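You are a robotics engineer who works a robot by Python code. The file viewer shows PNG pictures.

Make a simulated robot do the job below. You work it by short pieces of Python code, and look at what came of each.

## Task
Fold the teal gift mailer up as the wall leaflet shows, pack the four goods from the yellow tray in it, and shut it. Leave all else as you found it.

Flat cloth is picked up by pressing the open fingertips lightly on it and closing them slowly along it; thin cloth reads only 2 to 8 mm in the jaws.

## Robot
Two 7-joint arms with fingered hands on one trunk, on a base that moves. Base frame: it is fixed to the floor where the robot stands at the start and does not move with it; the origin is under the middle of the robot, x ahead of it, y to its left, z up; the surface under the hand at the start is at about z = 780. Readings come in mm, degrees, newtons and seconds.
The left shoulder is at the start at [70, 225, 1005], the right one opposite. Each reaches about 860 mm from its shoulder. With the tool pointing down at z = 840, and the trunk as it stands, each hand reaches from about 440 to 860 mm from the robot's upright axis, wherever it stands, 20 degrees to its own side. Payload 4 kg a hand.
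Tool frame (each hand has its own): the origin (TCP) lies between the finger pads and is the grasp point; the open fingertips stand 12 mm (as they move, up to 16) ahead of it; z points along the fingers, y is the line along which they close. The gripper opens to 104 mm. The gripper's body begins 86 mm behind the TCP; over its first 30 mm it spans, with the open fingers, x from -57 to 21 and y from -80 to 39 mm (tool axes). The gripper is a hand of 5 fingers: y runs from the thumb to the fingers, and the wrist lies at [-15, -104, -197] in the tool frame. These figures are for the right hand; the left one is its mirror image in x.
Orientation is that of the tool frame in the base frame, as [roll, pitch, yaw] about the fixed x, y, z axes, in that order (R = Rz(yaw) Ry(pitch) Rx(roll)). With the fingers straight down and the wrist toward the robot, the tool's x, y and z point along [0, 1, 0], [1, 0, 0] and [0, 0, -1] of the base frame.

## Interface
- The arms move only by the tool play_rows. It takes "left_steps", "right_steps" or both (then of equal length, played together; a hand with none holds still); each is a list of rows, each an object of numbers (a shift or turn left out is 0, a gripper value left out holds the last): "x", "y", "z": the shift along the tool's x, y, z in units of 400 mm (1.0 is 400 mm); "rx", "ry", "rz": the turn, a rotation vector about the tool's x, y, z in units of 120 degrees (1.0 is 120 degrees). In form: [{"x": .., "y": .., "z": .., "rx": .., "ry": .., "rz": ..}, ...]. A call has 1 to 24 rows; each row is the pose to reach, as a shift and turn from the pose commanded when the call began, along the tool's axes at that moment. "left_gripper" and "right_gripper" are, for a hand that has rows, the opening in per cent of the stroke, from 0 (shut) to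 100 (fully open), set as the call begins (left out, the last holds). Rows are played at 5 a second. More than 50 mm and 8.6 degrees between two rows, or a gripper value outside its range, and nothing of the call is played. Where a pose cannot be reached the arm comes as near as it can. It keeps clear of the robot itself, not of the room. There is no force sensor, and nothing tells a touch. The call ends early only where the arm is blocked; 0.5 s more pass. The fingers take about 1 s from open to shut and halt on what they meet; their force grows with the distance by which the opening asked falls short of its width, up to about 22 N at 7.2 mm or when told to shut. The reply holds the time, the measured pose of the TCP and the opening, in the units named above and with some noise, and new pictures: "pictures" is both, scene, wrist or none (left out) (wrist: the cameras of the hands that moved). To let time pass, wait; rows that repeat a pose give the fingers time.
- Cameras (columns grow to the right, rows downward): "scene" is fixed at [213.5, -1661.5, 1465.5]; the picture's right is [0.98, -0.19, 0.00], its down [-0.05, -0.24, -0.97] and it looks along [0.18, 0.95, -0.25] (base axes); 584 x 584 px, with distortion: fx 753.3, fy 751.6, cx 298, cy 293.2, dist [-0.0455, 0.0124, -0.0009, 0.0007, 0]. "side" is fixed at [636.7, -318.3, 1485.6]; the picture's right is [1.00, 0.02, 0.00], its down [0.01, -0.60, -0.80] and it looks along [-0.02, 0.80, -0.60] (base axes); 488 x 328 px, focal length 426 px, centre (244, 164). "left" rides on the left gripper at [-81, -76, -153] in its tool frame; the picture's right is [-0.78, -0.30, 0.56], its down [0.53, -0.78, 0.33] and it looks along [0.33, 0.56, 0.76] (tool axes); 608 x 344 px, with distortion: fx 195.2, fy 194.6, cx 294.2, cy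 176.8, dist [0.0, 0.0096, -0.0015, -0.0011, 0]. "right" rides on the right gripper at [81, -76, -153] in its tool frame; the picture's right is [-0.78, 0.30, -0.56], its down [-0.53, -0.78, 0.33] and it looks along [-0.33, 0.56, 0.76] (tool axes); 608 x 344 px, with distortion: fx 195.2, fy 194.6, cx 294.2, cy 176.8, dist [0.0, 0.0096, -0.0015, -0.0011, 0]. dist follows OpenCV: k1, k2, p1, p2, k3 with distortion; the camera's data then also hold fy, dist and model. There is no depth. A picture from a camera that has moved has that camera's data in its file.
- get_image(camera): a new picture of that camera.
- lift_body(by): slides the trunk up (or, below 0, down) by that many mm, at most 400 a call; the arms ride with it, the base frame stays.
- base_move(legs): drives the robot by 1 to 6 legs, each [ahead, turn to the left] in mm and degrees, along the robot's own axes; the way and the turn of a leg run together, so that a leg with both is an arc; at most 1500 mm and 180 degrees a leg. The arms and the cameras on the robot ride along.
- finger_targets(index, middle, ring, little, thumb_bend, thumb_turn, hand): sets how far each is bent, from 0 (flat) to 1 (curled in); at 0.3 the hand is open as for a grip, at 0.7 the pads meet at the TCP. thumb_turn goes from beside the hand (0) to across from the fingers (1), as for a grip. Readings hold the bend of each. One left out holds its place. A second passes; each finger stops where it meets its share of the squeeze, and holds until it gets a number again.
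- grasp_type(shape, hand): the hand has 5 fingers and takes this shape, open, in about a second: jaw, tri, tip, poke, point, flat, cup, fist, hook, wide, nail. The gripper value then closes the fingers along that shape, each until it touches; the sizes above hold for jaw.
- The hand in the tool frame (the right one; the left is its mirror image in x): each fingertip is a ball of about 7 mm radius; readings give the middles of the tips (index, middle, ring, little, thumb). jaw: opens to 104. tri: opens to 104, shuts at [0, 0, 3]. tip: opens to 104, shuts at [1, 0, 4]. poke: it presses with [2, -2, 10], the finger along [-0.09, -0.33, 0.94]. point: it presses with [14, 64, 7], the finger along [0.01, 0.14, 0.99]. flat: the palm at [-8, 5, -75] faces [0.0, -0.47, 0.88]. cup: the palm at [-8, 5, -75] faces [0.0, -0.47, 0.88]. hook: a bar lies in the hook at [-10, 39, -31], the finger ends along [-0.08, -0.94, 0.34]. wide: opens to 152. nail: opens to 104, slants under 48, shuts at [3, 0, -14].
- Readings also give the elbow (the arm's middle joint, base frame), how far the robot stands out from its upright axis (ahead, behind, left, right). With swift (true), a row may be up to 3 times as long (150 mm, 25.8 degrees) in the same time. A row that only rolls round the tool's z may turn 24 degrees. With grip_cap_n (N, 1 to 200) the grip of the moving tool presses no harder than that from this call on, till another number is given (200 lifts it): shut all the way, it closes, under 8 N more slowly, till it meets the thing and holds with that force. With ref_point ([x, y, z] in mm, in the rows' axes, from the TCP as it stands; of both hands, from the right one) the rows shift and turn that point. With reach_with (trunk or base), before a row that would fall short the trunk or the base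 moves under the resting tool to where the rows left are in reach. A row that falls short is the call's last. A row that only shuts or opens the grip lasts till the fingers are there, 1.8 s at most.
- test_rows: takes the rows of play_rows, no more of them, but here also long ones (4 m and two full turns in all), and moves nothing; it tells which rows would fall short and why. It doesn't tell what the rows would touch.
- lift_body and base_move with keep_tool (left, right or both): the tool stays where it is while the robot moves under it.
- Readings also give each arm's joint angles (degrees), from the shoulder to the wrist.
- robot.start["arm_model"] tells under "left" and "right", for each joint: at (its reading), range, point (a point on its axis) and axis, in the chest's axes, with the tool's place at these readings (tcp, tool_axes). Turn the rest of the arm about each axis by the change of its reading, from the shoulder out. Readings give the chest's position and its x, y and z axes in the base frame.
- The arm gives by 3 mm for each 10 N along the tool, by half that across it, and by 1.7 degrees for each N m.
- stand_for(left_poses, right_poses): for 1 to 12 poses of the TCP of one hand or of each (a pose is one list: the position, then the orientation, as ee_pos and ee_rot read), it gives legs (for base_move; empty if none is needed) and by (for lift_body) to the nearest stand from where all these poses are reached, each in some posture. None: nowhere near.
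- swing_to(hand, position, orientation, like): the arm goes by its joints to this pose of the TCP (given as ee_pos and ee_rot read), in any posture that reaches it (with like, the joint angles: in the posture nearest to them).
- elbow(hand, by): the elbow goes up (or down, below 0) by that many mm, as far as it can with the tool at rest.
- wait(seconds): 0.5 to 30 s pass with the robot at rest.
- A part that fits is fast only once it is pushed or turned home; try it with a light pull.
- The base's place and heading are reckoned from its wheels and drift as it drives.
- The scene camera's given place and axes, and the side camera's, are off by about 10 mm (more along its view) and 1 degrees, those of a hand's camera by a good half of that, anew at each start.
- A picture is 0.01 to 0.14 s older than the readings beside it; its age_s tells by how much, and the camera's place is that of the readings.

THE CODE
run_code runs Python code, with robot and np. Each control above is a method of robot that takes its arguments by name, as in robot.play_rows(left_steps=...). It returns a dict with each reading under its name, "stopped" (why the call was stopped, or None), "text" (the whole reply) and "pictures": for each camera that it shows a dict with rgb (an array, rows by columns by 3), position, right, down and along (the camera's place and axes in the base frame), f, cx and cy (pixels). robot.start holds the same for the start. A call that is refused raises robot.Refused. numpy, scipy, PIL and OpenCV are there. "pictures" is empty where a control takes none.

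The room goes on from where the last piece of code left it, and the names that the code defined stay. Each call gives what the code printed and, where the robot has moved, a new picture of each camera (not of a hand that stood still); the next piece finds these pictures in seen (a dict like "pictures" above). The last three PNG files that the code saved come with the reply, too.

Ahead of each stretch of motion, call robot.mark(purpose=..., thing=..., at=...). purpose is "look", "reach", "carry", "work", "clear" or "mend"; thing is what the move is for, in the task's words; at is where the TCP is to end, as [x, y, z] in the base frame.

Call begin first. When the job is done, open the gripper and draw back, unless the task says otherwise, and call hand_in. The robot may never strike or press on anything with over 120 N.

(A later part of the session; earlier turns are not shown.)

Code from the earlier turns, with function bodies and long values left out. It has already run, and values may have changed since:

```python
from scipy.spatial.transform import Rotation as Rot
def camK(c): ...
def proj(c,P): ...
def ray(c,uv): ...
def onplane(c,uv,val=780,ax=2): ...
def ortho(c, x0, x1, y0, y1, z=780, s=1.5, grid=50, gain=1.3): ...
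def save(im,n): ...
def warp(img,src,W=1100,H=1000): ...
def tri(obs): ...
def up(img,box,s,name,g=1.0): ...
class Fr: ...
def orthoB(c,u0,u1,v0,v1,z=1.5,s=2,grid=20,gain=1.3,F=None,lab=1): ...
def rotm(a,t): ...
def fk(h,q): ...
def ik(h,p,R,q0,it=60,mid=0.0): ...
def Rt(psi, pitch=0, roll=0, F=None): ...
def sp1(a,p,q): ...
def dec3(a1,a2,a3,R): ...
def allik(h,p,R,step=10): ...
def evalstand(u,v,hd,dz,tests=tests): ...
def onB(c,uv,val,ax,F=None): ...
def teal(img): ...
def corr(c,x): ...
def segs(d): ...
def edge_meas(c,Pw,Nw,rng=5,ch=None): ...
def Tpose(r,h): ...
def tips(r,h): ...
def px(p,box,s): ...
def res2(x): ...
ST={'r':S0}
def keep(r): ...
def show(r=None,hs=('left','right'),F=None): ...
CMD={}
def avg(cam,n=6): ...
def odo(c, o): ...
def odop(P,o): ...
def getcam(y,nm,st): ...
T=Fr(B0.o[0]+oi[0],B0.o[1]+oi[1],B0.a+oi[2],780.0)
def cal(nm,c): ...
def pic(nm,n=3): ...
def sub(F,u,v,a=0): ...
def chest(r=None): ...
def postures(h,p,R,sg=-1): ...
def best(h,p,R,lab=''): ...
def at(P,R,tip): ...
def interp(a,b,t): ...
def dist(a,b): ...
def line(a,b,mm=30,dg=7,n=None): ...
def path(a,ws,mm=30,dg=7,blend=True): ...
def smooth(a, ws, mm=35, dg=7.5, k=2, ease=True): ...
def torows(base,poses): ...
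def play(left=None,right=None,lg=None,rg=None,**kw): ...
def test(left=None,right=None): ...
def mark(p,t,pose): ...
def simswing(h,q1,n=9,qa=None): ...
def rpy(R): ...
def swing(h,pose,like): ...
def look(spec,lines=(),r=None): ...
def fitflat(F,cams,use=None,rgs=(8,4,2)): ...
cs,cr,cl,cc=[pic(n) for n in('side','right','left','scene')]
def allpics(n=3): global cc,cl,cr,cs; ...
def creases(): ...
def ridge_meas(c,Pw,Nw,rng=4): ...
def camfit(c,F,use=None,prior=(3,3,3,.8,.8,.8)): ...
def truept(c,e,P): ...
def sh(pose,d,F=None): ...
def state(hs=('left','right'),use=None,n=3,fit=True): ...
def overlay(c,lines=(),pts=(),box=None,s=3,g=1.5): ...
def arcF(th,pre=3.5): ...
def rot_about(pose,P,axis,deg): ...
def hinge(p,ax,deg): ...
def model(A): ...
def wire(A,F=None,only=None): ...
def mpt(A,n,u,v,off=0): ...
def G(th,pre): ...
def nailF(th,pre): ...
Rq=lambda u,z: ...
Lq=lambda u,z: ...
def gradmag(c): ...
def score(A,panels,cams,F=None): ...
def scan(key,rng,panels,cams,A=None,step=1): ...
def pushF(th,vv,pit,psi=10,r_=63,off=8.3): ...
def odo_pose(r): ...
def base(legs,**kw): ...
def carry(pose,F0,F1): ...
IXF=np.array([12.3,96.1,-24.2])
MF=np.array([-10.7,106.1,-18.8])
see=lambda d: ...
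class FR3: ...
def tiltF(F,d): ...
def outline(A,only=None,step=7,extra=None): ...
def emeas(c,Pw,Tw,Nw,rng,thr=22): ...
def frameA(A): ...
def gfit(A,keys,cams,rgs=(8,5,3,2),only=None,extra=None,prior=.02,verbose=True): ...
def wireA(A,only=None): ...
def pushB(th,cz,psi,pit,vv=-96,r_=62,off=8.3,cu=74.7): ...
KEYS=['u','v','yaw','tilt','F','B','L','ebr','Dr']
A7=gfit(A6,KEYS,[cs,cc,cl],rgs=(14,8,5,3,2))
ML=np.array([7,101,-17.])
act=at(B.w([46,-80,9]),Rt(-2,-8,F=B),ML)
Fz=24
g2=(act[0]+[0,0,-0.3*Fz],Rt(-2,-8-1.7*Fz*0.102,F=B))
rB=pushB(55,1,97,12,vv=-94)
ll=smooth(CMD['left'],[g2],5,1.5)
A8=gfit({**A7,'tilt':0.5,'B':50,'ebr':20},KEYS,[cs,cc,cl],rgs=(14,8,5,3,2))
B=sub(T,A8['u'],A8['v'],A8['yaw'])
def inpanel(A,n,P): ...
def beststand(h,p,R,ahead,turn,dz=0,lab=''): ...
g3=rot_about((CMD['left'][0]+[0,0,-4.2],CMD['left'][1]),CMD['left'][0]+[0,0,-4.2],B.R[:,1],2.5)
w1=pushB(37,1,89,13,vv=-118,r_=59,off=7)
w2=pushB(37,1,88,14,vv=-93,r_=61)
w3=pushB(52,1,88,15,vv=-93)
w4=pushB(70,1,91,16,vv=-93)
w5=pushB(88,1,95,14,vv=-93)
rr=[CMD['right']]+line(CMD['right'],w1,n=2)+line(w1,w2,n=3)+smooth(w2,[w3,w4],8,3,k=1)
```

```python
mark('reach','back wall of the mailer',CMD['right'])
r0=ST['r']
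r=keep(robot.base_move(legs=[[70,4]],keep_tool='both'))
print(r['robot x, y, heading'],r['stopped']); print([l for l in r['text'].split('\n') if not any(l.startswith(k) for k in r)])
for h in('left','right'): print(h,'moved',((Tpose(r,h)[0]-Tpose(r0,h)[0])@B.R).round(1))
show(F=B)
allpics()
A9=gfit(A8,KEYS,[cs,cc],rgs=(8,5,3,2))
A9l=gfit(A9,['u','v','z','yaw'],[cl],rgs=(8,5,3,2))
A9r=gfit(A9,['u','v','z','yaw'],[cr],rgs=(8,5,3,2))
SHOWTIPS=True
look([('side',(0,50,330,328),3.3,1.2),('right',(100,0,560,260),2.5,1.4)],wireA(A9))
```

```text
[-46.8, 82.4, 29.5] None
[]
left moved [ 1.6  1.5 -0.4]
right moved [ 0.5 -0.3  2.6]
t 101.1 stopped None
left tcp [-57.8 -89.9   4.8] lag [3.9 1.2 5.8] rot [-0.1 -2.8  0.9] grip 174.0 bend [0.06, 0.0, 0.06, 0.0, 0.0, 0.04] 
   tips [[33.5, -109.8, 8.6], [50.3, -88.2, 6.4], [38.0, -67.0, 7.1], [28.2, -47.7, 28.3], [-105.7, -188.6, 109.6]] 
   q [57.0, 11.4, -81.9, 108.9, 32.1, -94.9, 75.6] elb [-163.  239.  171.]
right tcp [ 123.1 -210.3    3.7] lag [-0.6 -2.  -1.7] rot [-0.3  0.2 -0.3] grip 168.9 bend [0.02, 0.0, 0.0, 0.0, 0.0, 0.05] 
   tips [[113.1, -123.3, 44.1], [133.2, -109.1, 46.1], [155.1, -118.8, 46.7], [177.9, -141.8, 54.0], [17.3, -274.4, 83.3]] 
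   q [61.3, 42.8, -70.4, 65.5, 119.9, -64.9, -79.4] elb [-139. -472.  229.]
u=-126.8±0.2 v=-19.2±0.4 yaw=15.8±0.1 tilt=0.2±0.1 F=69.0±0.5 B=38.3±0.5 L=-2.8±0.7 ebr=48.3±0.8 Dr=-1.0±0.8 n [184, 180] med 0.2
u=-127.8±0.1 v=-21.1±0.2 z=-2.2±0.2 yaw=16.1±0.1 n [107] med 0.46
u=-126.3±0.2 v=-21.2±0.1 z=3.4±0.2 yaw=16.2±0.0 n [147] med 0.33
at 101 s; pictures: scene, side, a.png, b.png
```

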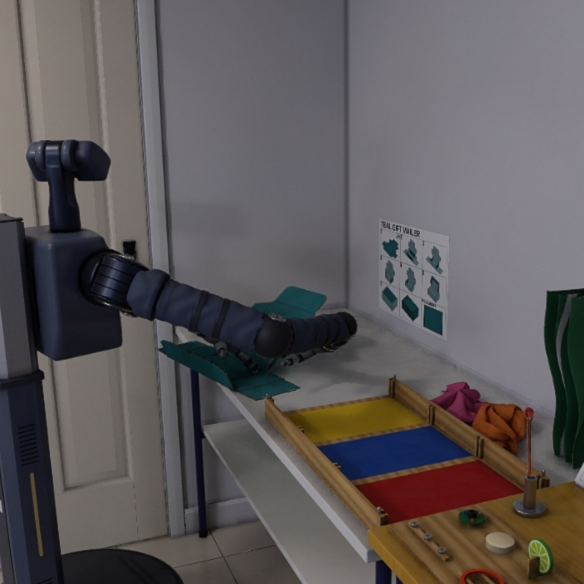

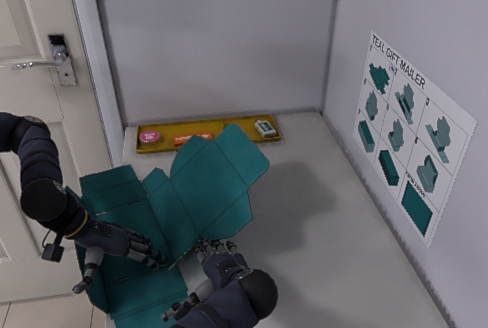

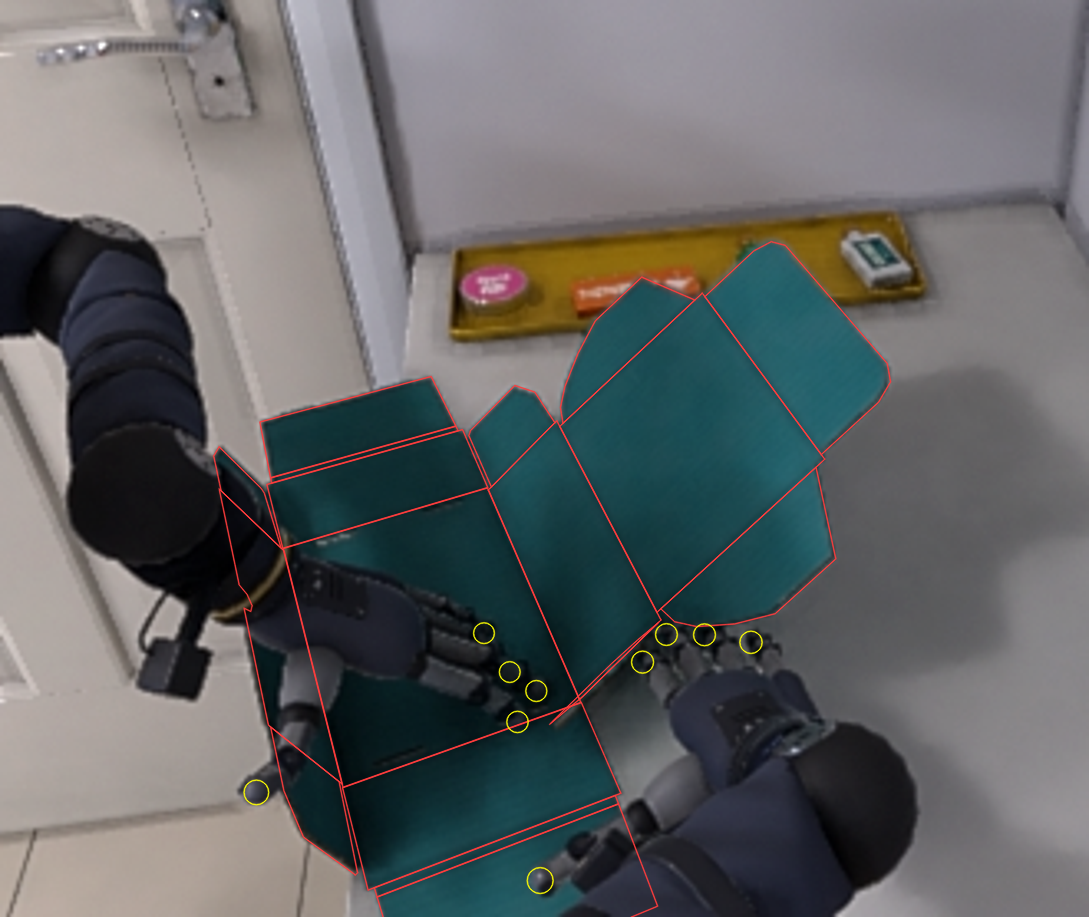

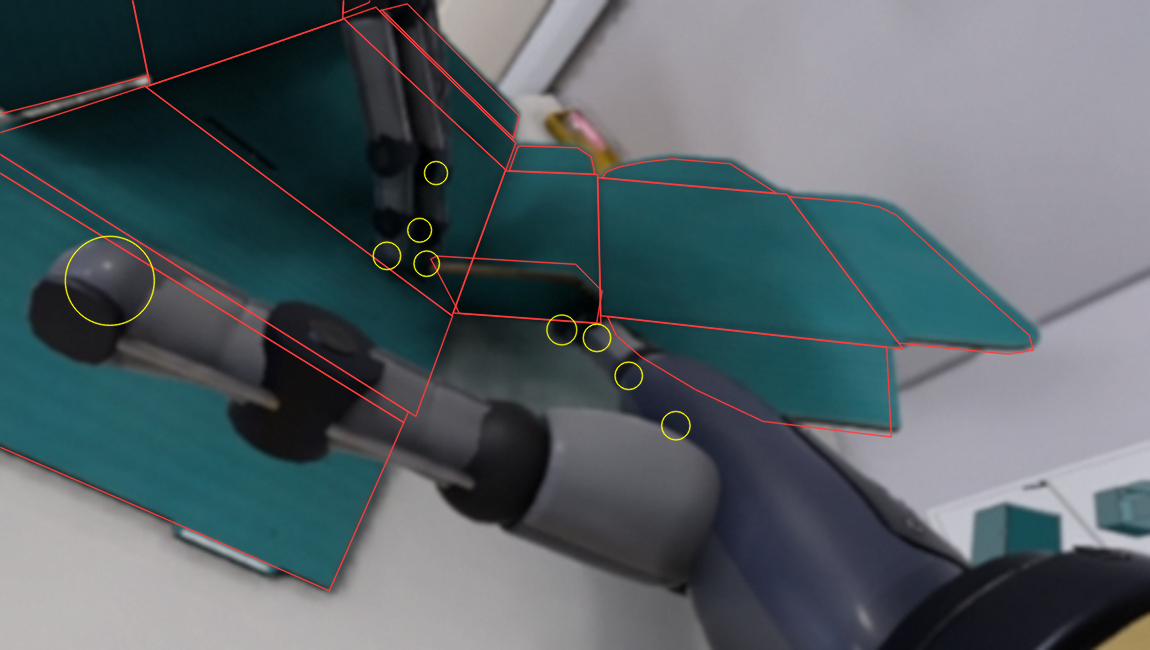

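```python
B=sub(T,A9['u'],A9['v']-1.5,A9['yaw'])
g3=rot_about((CMD['left'][0]+[0,0,-4.5],CMD['left'][1]),CMD['left'][0]+[0,0,-4.5],B.R[:,1],2.8)
w1=pushB(24,1,88,13,vv=-126,r_=60,off=7); w2=pushB(24,1,89,14,vv=-106,r_=62,off=7.5); w3=pushB(27,1,90,15,vv=-88,r_=66)
w4=pushB(46,1,92,18,vv=-85,r_=73); w5=pushB(68,1,96,19,vv=-85,r_=74); w6=pushB(90,1,100,16,vv=-85,r_=74)
rr=line(CMD['right'],w1,n=2)+line(w1,w2,n=2)+[interp(w2,w3,.55)]+[w3]+smooth(w3,[w4,w5,w6],15,4,k=1)
print(len(rr)); test(left=[g3],right=rr)
```

```text
12
every row is in reach
left fingertips at the last pose, as now bent (base frame): [[439.0, 252.0, 780.0], [447.0, 279.0, 778.0], [426.0, 293.0, 778.0], [411.0, 308.0, 800.0], [348.0, 126.0, 888.0]]
right fingertips at the last pose, as now bent (base frame): [[474.0, 301.0, 851.0], [483.0, 324.0, 852.0], [506.0, 329.0, 854.0], [538.0, 323.0, 859.0], [487.0, 120.0, 879.0]]
at 101 s; pictures: scene, side
```

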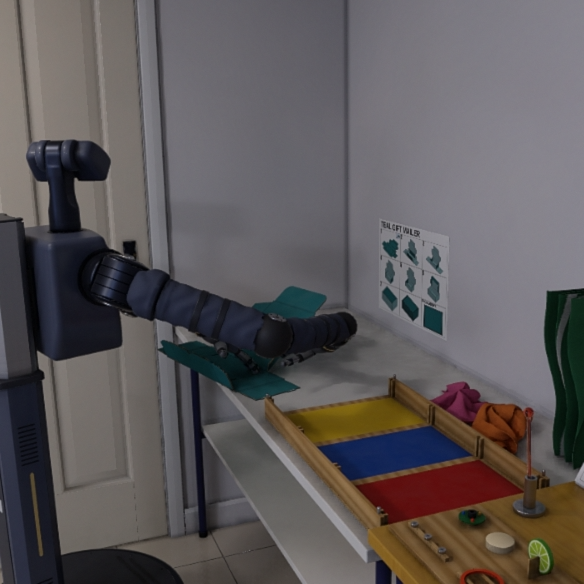

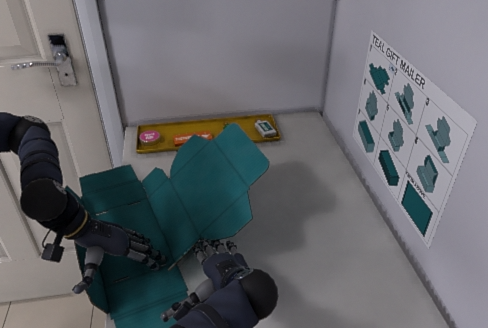

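```python
mark('work','back wall of the mailer',rr[8])
play(left=[g3],right=rr[:9])
show(F=B)
allpics()
A10=gfit({**A9,'B':55,'ebr':20},KEYS,[cs,cc],rgs=(14,8,5,3,2))
print('in wall',inpanel(A10,'B',tips(ST['r'],'right')).round(1).tolist()); print('left on floor',inpanel(A10,'floor',tips(ST['r'],'left')).round(1).tolist())
look([('side',(0,50,330,328),3.3,1.2),('right',(100,0,560,260),2.5,1.4)],wireA(A10))
```

```text
t 103.4 stopped None
left tcp [-54.6 -92.4   7. ] lag [ 5.9 -1.4 12.5] rot [-0.6 -5.   1.1] grip 174.0 bend [0.06, 0.0, 0.08, 0.0, 0.0, 0.04] 
   tips [[34.5, -114.8, 10.1], [53.9, -93.7, 7.6], [41.2, -71.9, 7.6], [33.9, -54.8, 29.3], [-106.7, -187.7, 113.0]] 
   q [57.1, 11.2, -81.1, 108.1, 33.0, -94.6, 74.9] elb [-143.  238.  169.]
right tcp [ 137.5 -169.4    2.7] lag [ 1.2 -1.9 -4.4] rot [-0.4  0.4 -0.4] grip 168.9 bend [0.02, 0.02, 0.0, 0.0, 0.0, 0.05] 
   tips [[123.7, -88.0, 53.0], [140.4, -75.4, 50.5], [164.5, -82.3, 54.8], [188.7, -103.5, 59.7], [36.4, -247.7, 75.5]] 
   q [62.4, 31.6, -68.2, 50.9, 123.8, -72.3, -88.9] elb [-128. -409.  219.]
u=-125.9±0.5 v=-10.3±0.8 yaw=23.9±0.1 tilt=0.6±0.2 F=92.5±1.2 B=28.0±1.4 L=34.2±1.5 ebr=20.0±25.0 Dr=15.1±1.4 n [48, 70] med 0.8
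in wall [[125.4, -113.9, 30.7], [140.4, -103.7, 19.8], [162.5, -114.0, 12.6], [183.2, -138.3, 6.8], [40.3, -259.9, 102.0]]
left on floor [[13.0, -127.7, 9.0], [35.2, -109.5, 6.3], [25.7, -86.2, 6.6], [21.0, -68.3, 28.4], [-135.9, -180.5, 113.2]]
at 104 s; pictures: scene, right, side, a.png, b.png
```

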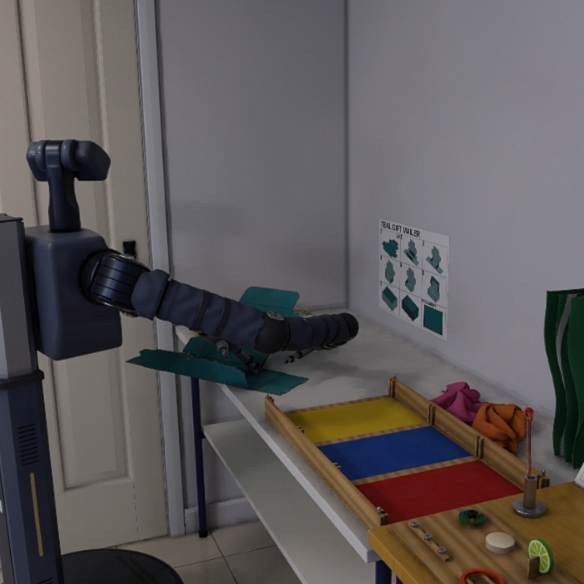

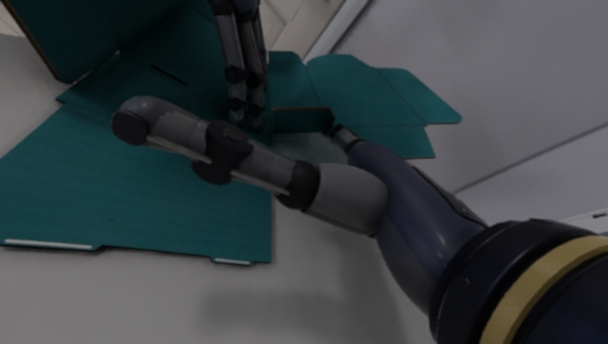

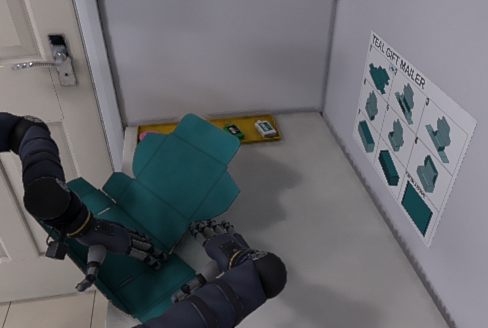

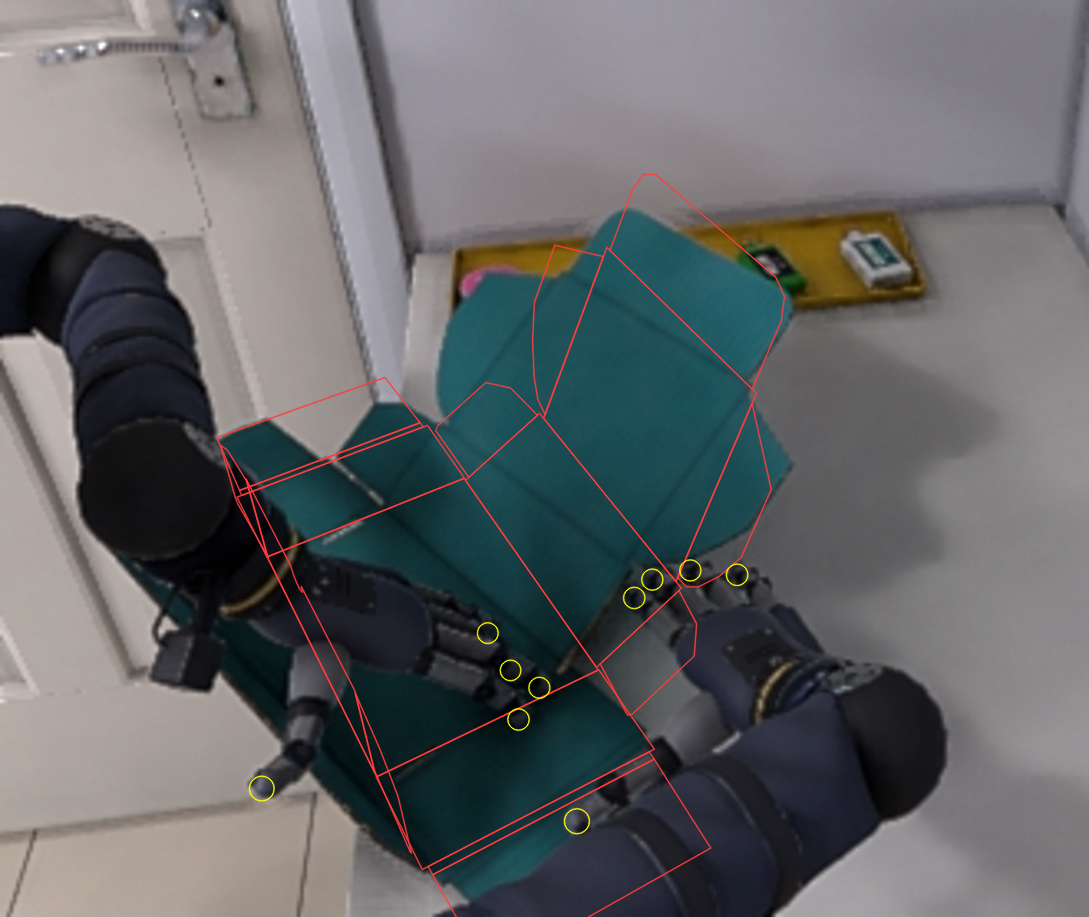

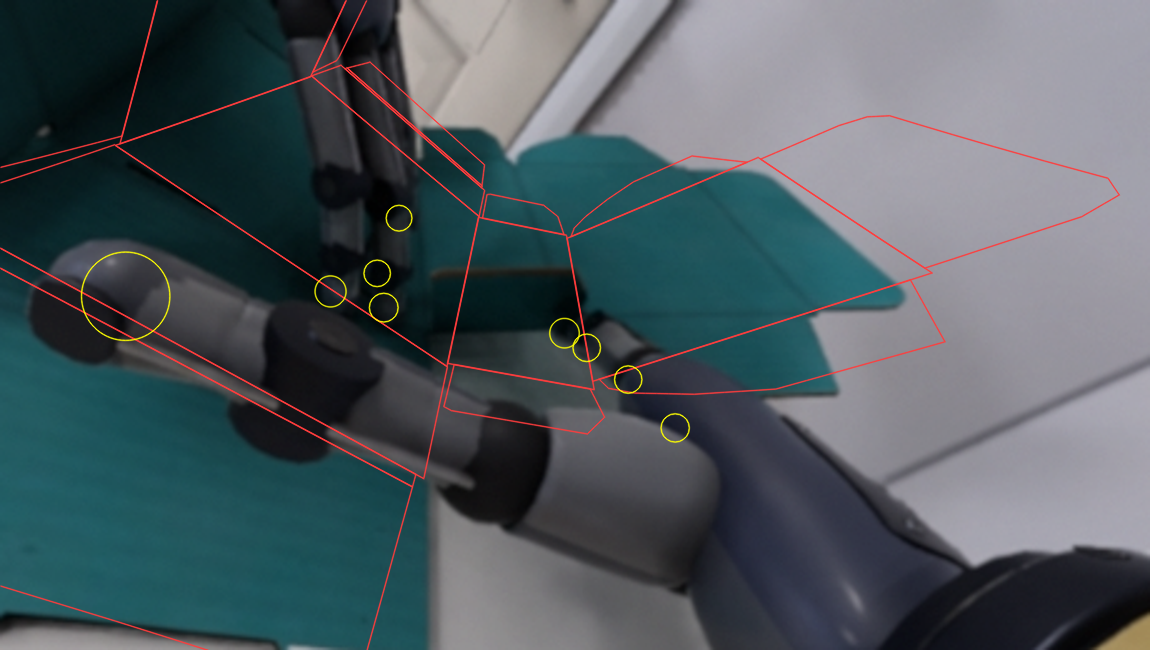

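```python
piv=T.l(tips(ST['r'],'left')[1]); print(piv)
bst=None
for yaw in (36,40,44,48):
    a=np.radians(yaw); o=piv[:2]-np.array([[np.cos(a),-np.sin(a)],[np.sin(a),np.cos(a)]])@[52,-100]
    A11=gfit({**A9,'u':o[0],'v':o[1],'yaw':yaw,'B':40,'ebr':45,'tilt':0},['u','v','yaw','F','B','L','Dr'],[cs,cc],rgs=(14,8,5,3,2))
```

```text
[-49.4219975  -96.14037669   7.55080561]
u=-157.0±0.3 v=-30.8±0.3 yaw=36.8±0.1 F=69.5±0.7 B=36.2±0.6 L=-1.9±0.8 Dr=2.2±0.8 n [161, 176] med 0.22
u=-156.9±0.3 v=-30.9±0.4 yaw=36.8±0.1 F=69.7±0.7 B=36.2±0.6 L=-1.9±0.8 Dr=2.2±0.8 n [161, 177] med 0.23
u=-156.9±0.3 v=-30.9±0.4 yaw=36.8±0.1 F=69.7±0.7 B=36.2±0.6 L=-1.9±0.8 Dr=2.2±0.8 n [161, 177] med 0.23
u=-157.0±0.3 v=-30.8±0.4 yaw=36.8±0.1 F=69.5±0.7 B=36.2±0.6 L=-1.9±0.8 Dr=2.2±0.8 n [161, 175] med 0.22
at 104 s; pictures: none, as the robot has not moved
```

```python
A11=gfit(A11,['u','v','yaw','tilt','F','B','L','Dr','ebr'],[cs,cc,cl],rgs=(5,3,2))
B=sub(T,A11['u'],A11['v'],A11['yaw'])
print('in wall',inpanel(A11,'B',tips(ST['r'],'right')).round(1).tolist()); print('in ear',inpanel(A11,'ebr',tips(ST['r'],'right')).round(1).tolist());print('left on floor',inpanel(A11,'floor',tips(ST['r'],'left')).round(1).tolist())
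look([('side',(0,50,330,328),3.3,1.2),('right',(150,20,450,200),3.8,2.0),('left',(100,0,450,250),3.2,1.3)],wireA(A11))
```

```text
u=-159.0±0.1 v=-29.9±0.2 yaw=36.5±0.0 tilt=-0.1±0.1 F=68.7±0.1 B=34.6±0.4 L=0.4±0.6 Dr=1.6±0.5 ebr=47.4±1.3 n [157, 175, 100] med 0.26
in wall [[138.4, -137.6, 20.6], [153.5, -131.7, 7.2], [172.6, -146.6, -0.7], [187.9, -174.9, -5.2], [37.5, -256.3, 117.3]]
in ear [[138.4, -143.2, -5.8], [153.5, -129.3, -10.6], [172.6, -133.6, -26.8], [187.9, -149.5, -50.8], [37.5, -294.8, -27.8]]
left on floor [[23.1, -131.3, 10.3], [48.7, -118.4, 7.7], [44.5, -93.5, 7.7], [43.7, -74.9, 29.4], [-134.8, -149.7, 112.9]]
at 104 s; pictures: a.png, b.png, c.png
```

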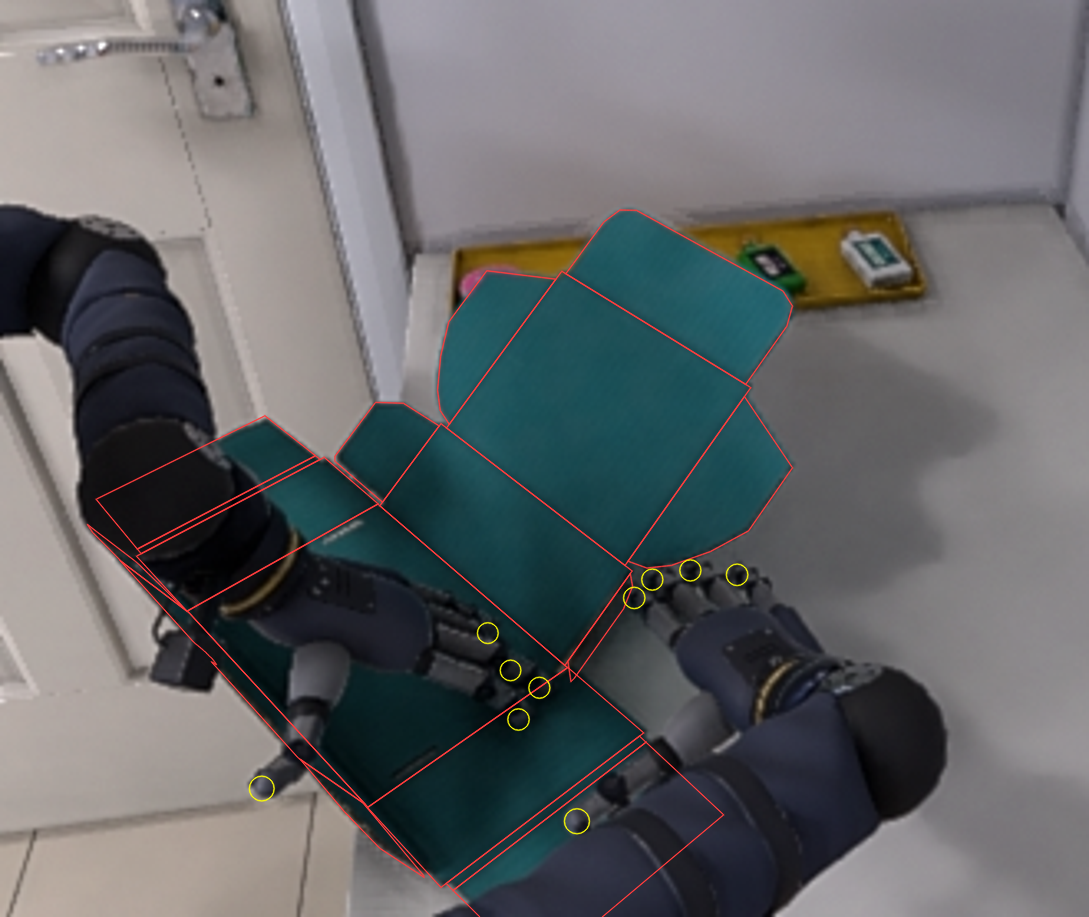

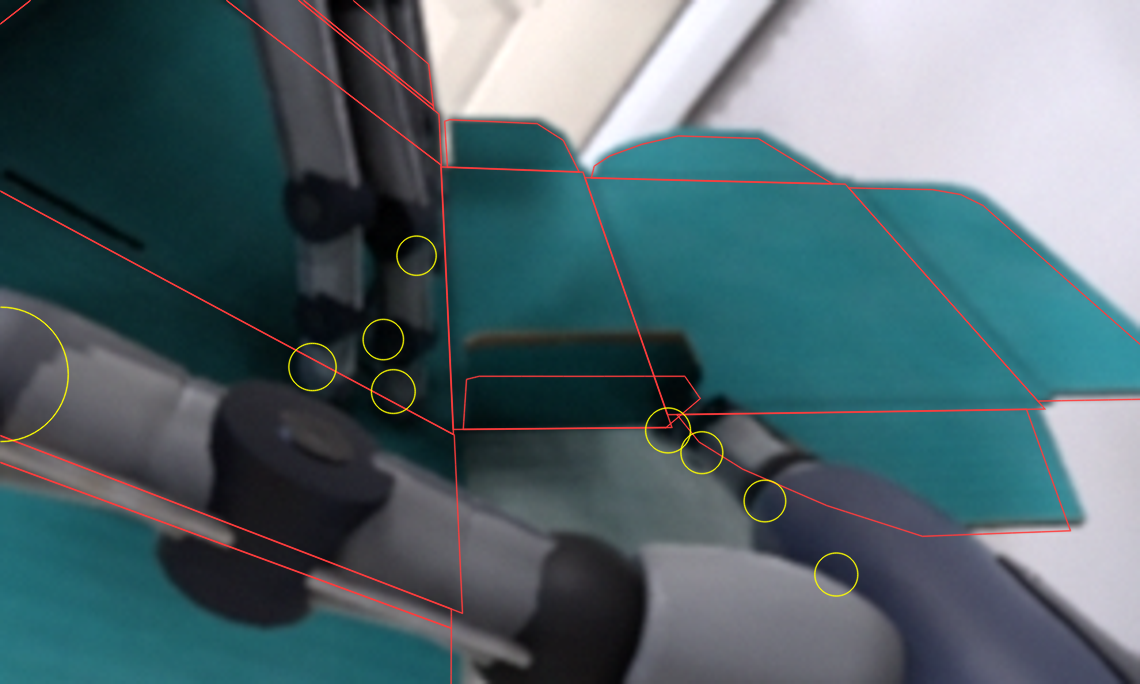

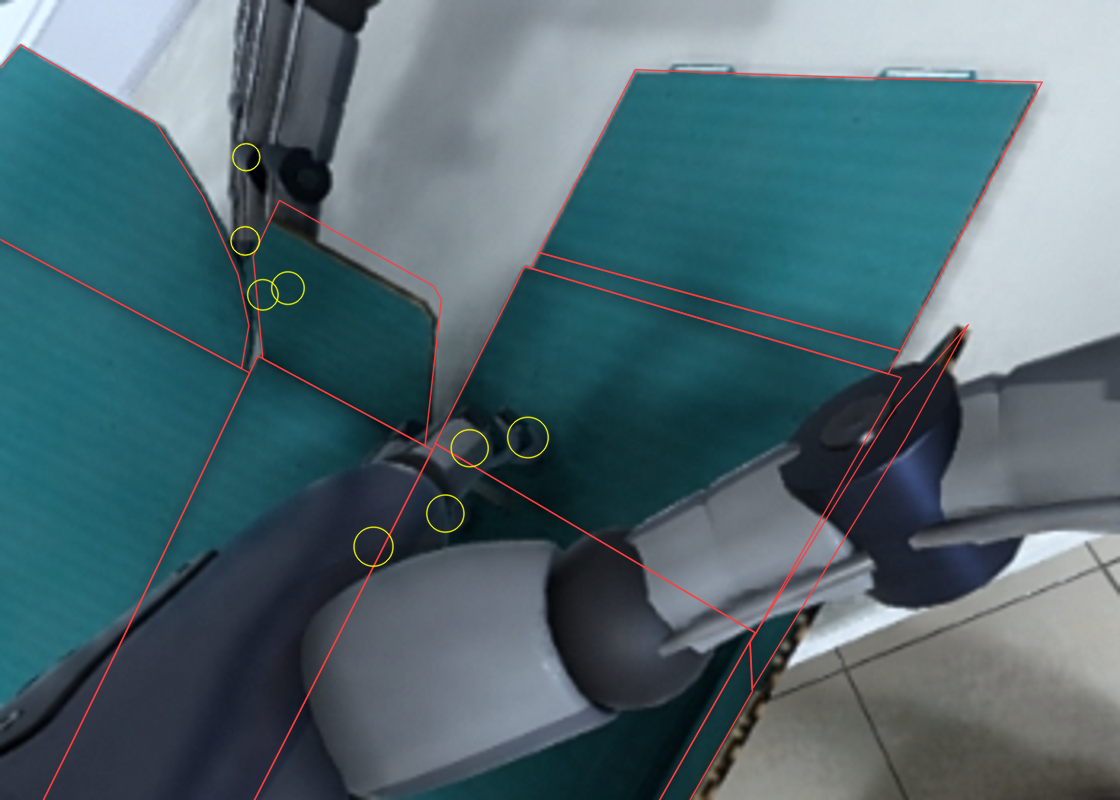

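```python
Rs=Rot.from_rotvec(np.radians(5)*sub(T,0,0,12).R[:,1]).as_matrix()@Rt(102,10,F=T)
mt=B.l(CMD['right'][0]+CMD['right'][1]@MF); print(mt.round(1))
b1=at(B.w([mt[0]-3,-165,22]),interp((np.zeros(3),CMD['right'][1]),(np.zeros(3),Rs),.5)[1],MF)
b2=at(B.w([122,-200,15]),Rs,MF); b3=at(B.w([92,-232,8]),Rs,MF); b4=at(B.w([86,-234,5.5]),Rs,MF); b5=at(B.w([75,-234,5.5]),Rs,MF)
Pv=B.w([44,-108,0])
arc=[at(rot_about((B.w([75,-234,5.5]),np.eye(3)),Pv,[0,0,1],-d)[0],Rs,MF) for d in (5,10,15,20,24,26)]
g4=rot_about((CMD['left'][0]+[0,0,4.2],CMD['left'][1]),CMD['left'][0]+[0,0,4.2],sub(T,0,0,5).R[:,1],-2.3)
rr=smooth(CMD['right'],[b1,b2,b3,b4],20,5,k=1)
print(len(rr)); test(right=rr+[b5]+arc)
mark('mend','teal gift mailer',arc[-1])
play(left=[CMD['left']]*3+[interp(CMD['left'],g4,.5),g4],right=rr+[b5]+arc)
show(F=B)
allpics()
piv=T.l(Pv); a=np.radians(12); o=piv[:2]-np.array([[np.cos(a),-np.sin(a)],[np.sin(a),np.cos(a)]])@[44,-108]
A12=gfit({**A11,'u':o[0],'v':o[1],'yaw':12,'B':8,'ebr':19,'tilt':0},['u','v','yaw','F','B','L','Dr','ebr'],[cs,cc],rgs=(14,8,5,3,2))
look([('side',(0,50,330,328),3.3,1.2),('right',(100,0,560,260),2.5,1.4)],wireA(A12))
```

```text
[ 136.4 -128.3   58.1]
8
every row is in reach
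right fingertips at the last pose, as now bent (base frame): [[499.0, 158.0, 787.0], [512.0, 175.0, 781.0], [537.0, 176.0, 783.0], [566.0, 164.0, 790.0], [470.0, -16.0, 838.0]]
t 107.3 stopped None
left tcp [-53.8 -76.8   5.7] lag [ 3.6 -1.2  7. ] rot [-1.4 -3.   1.1] grip 174.1 bend [0.06, 0.01, 0.03, 0.0, 0.0, 0.04] 
   tips [[22.4, -130.1, 10.4], [46.5, -119.7, 8.1], [45.5, -99.6, 11.0], [42.0, -72.6, 28.9], [-137.0, -147.1, 111.3]] 
   q [56.9, 11.6, -81.5, 109.0, 32.1, -94.5, 75.3] elb [-21. 268. 171.]
right tcp [ -38.8 -321.8  -33. ] lag [-0.9 -0.6 -2.6] rot [ 0.2  0.2 -0.4] grip 168.8 bend [0.0, 0.0, 0.0, 0.0, 0.0, 0.05] 
   tips [[-8.8, -236.1, 9.6], [18.5, -235.6, 6.6], [32.7, -254.0, 6.3], [44.4, -284.0, 10.3], [-154.1, -335.3, 57.4]] 
   q [51.9, 56.8, -67.8, 73.0, 123.5, -67.4, -83.7] elb [-362. -425.  229.]
u=-134.2±0.2 v=-2.0±0.4 yaw=15.0±0.1 F=68.4±0.4 B=12.6±0.6 L=-2.2±0.8 Dr=-0.3±1.1 ebr=22.4±1.5 n [188, 150] med 0.19
at 107 s; pictures: scene, right, side, a.png, b.png
```

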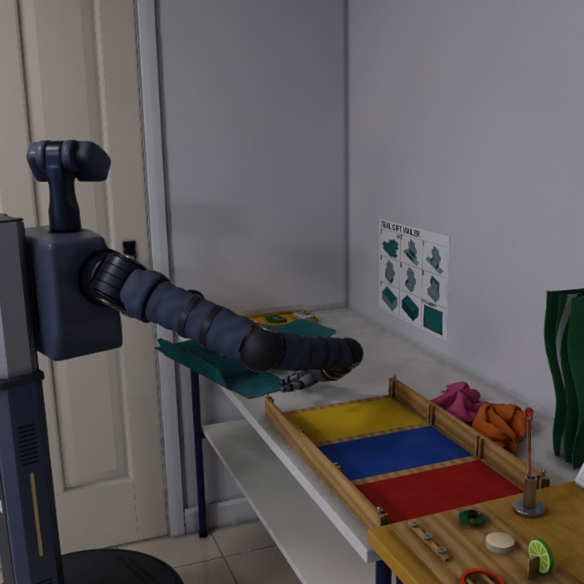

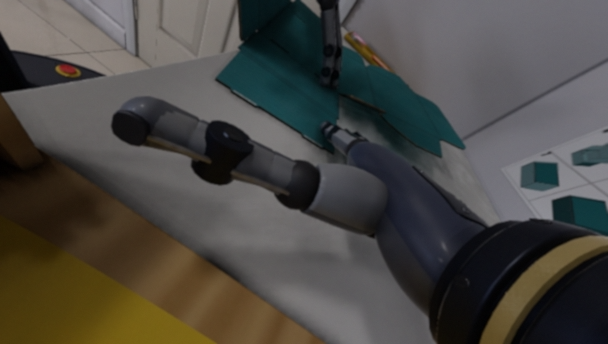

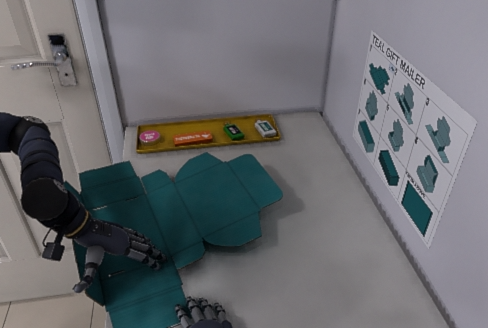

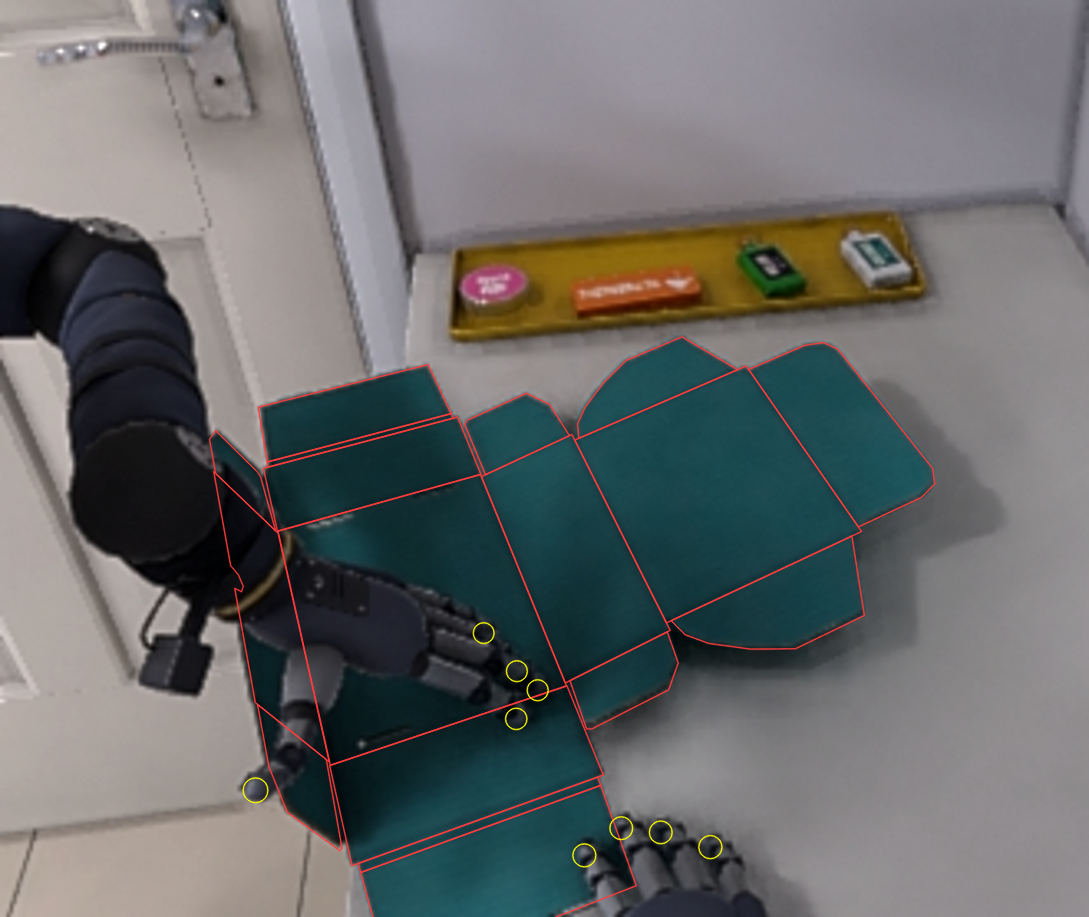

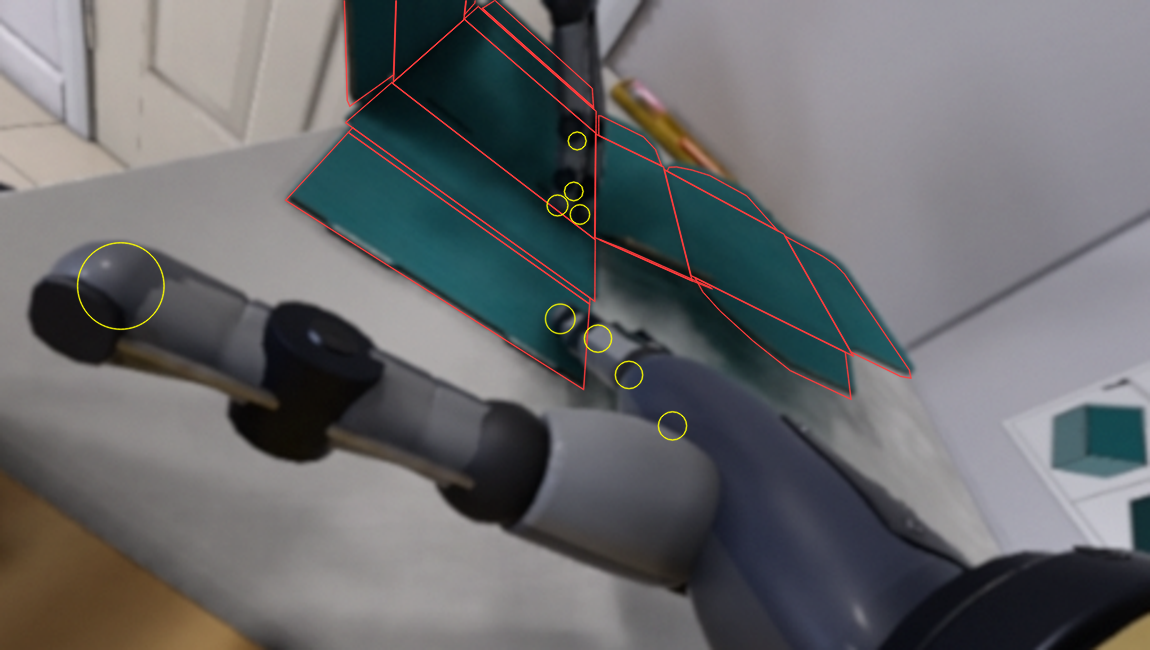

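```python
B=sub(T,A12['u'],A12['v'],A12['yaw'])
ML=np.array([9,105,-18.5])
def holdL(P,psi,pit,Fz,F=None):
    F=F or B; act=at(F.w(P),Rt(psi,pit,F=F),ML); return (act[0]+[0,0,-0.3*Fz],Rt(psi,pit-1.7*Fz*0.095,F=F))
hA=(CMD['left'][0]+[0,0,12],Rt(-8,-8,F=B)); hB=at(B.w([50,-42,16]),Rt(-1,-8,F=B),ML); hC=holdL([50,-38,9],0,-8,35)
ll=smooth(CMD['left'],[hA,hB,hC],14,2.5,k=1)
PR=[((205,-188,14),70,13),((200,-142,18),72,18),((190,-110,37),76,26),((175,-88,52),82,32),((145,-85,68),90,32),((110,-85,80),96,26),((83,-85,83),100,18),((55,-85,78),103,12),((28,-85,63),104,5)]
PR=[at(B.w(p),Rt(ps,pi,F=B),IXF) for p,ps,pi in PR]
r0_=sh(CMD['right'],[30,0,9])
rr=smooth(CMD['right'],[r0_,PR[0],PR[1]],25,6,k=1)
print(len(ll),len(rr)); test(left=ll,right=rr); test(right=PR)
print([B.l(p[0]+p[1]@IXF).round().tolist() for p in rr]); print([B.l(p[0]+p[1]@ML).round().tolist() for p in ll])
```

```text
9 9
every row is in reach
left fingertips at the last pose, as now bent (base frame): [[404.0, 327.0, 782.0], [408.0, 353.0, 781.0], [390.0, 364.0, 784.0], [367.0, 375.0, 802.0], [336.0, 185.0, 887.0]]
right fingertips at the last pose, as now bent (base frame): [[590.0, 316.0, 795.0], [612.0, 330.0, 796.0], [634.0, 323.0, 795.0], [659.0, 302.0, 799.0], [517.0, 148.0, 814.0]]
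every row is in reach
right fingertips at the last pose, as now bent (base frame): [[410.0, 293.0, 841.0], [421.0, 317.0, 838.0], [444.0, 322.0, 840.0], [475.0, 319.0, 849.0], [432.0, 118.0, 894.0]]
[[60.0, -242.0, 15.0], [85.0, -238.0, 19.0], [111.0, -227.0, 18.0], [137.0, -216.0, 17.0], [163.0, -205.0, 16.0], [188.0, -194.0, 15.0], [202.0, -176.0, 15.0], [201.0, -153.0, 17.0], [200.0, -142.0, 18.0]]
[[50.0, -120.0, -1.0], [50.0, -115.0, 7.0], [50.0, -102.0, 13.0], [50.0, -86.0, 15.0], [50.0, -71.0, 15.0], [50.0, -55.0, 13.0], [50.0, -44.0, 5.0], [50.0, -39.0, -6.0], [50.0, -38.0, -12.0]]
at 107 s; pictures: scene, side
```

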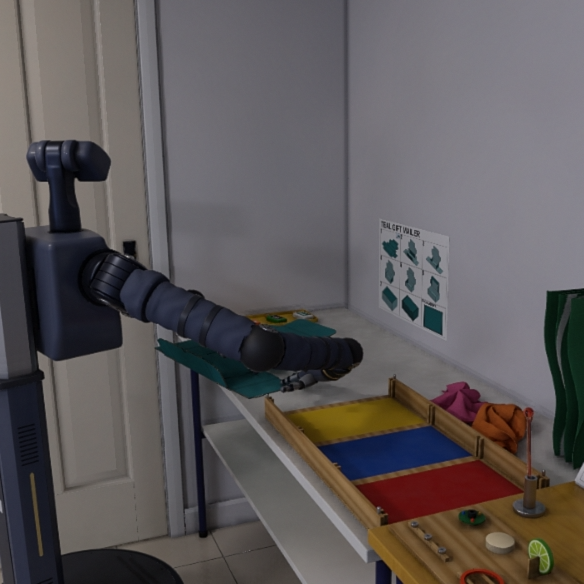

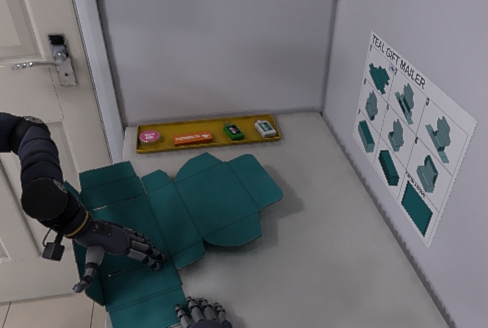

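```python
ll=smooth(CMD['left'],[hA,hB,hC],19,3.2,k=1)
mark('reach','back wall of the mailer',PR[1])
play(left=ll,right=rr)
show(F=B)
allpics()
A13=gfit(A12,['u','v','yaw','F','B','L','Dr','ebr'],[cs,cc],rgs=(8,5,3,2))
print('in lid',inpanel(A13,'L',tips(ST['r'],'right')).round(1).tolist());print('left on floor',inpanel(A13,'floor',tips(ST['r'],'left')).round(1).tolist())
look([('side',(0,50,330,328),3.3,1.2),('right',(100,0,560,260),2.5,1.4)],wireA(A13))
```

```text
t 109.6 stopped None
left tcp [-52.3 -48.5   7. ] lag [ 4.2 -1.5 12.2] rot [-0.3 -4.5  0.5] grip 172.3 bend [0.07, 0.0, 0.07, 0.0, 0.0, 0.03] 
   tips [[37.5, -57.9, 8.6], [54.9, -36.6, 8.6], [40.6, -14.4, 9.8], [27.4, 4.9, 30.2], [-87.2, -151.5, 112.7]] 
   q [54.8, 20.7, -79.2, 116.2, 31.1, -98.0, 81.6] elb [-166.  270.  167.]
right tcp [ 184.9 -227.2  -36.9] lag [-0.8 -1.6 -2.2] rot [-0.5  0.1 -0.3] grip 168.8 bend [0.0, 0.0, 0.0, 0.0, 0.0, 0.05] 
   tips [[201.3, -142.2, 14.7], [225.8, -139.9, 13.4], [242.9, -155.1, 14.8], [257.0, -185.3, 20.3], [61.2, -260.7, 35.4]] 
   q [56.9, 35.4, -66.3, 52.0, 122.7, -53.4, -80.3] elb [-141. -455.  201.]
u=-134.3±0.2 v=-2.3±0.4 yaw=15.1±0.0 F=67.3±0.4 B=15.4±0.6 L=-2.1±0.8 Dr=0.4±1.1 ebr=23.1±0.6 n [182, 168] med 0.17
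in lid [[201.1, -142.3, -17.5], [224.6, -140.0, -24.3], [241.6, -155.2, -26.9], [256.5, -185.4, -24.8], [69.3, -260.5, 34.8]]
left on floor [[37.6, -57.8, 8.6], [55.0, -36.4, 8.6], [40.7, -14.2, 9.8], [27.5, 5.1, 30.2], [-87.3, -151.2, 112.7]]
Traceback (most recent call last):
  File "code93", line 8, in <module>
    look([('side',(0,50,330,328),3.3,1.2),('right',(100,0,560,260),2.5,1.4)],wireA(A13))
    ~~~~^^^^^^^^^^^^^^^^^^^^^^^^^^^^^^^^^^^^^^^^^^^^^^^^^^^^^^^^^^^^^^^^^^^^^^^^^^^^^^^^
  File "code19", line 10, in look
    save(overlay(pic(nm),lines,tp if SHOWTIPS else [],box,s,g),fn+'.png')
         ~~~~~~~^^^^^^^^^^^^^^^^^^^^^^^^^^^^^^^^^^^^^^^^^^^^^^
  File "code30", line 5, in overlay
    def overlay(c,lines=(),pts=(),box=None,s=3,g=1.5): return _ov(c,lines,pts,box,s,float(g))
                                                              ~~~^^^^^^^^^^^^^^^^^^^^^^^^^^^^
  File "code11", line 50, in overlay
    cv2.circle(im,(int(q[0]*16),int(q[1]*16)),int(r*16),(255,255,0),1,cv2.LINE_AA,4)
    ~~~~~~~~~~^^^^^^^^^^^^^^^^^^^^^^^^^^^^^^^^^^^^^^^^^^^^^^^^^^^^^^^^^^^^^^^^^^^^^^
cv2.error: OpenCV(4.12.0) :-1: error: (-5:Bad argument) in function 'circle'
> Overload resolution failed:
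>  - Can't parse 'center'. Sequence item with index 0 has a wrong type
>  - Can't parse 'center'. Sequence item with index 0 has a wrong type
at 110 s; pictures: scene, right, left, side, a.png
```

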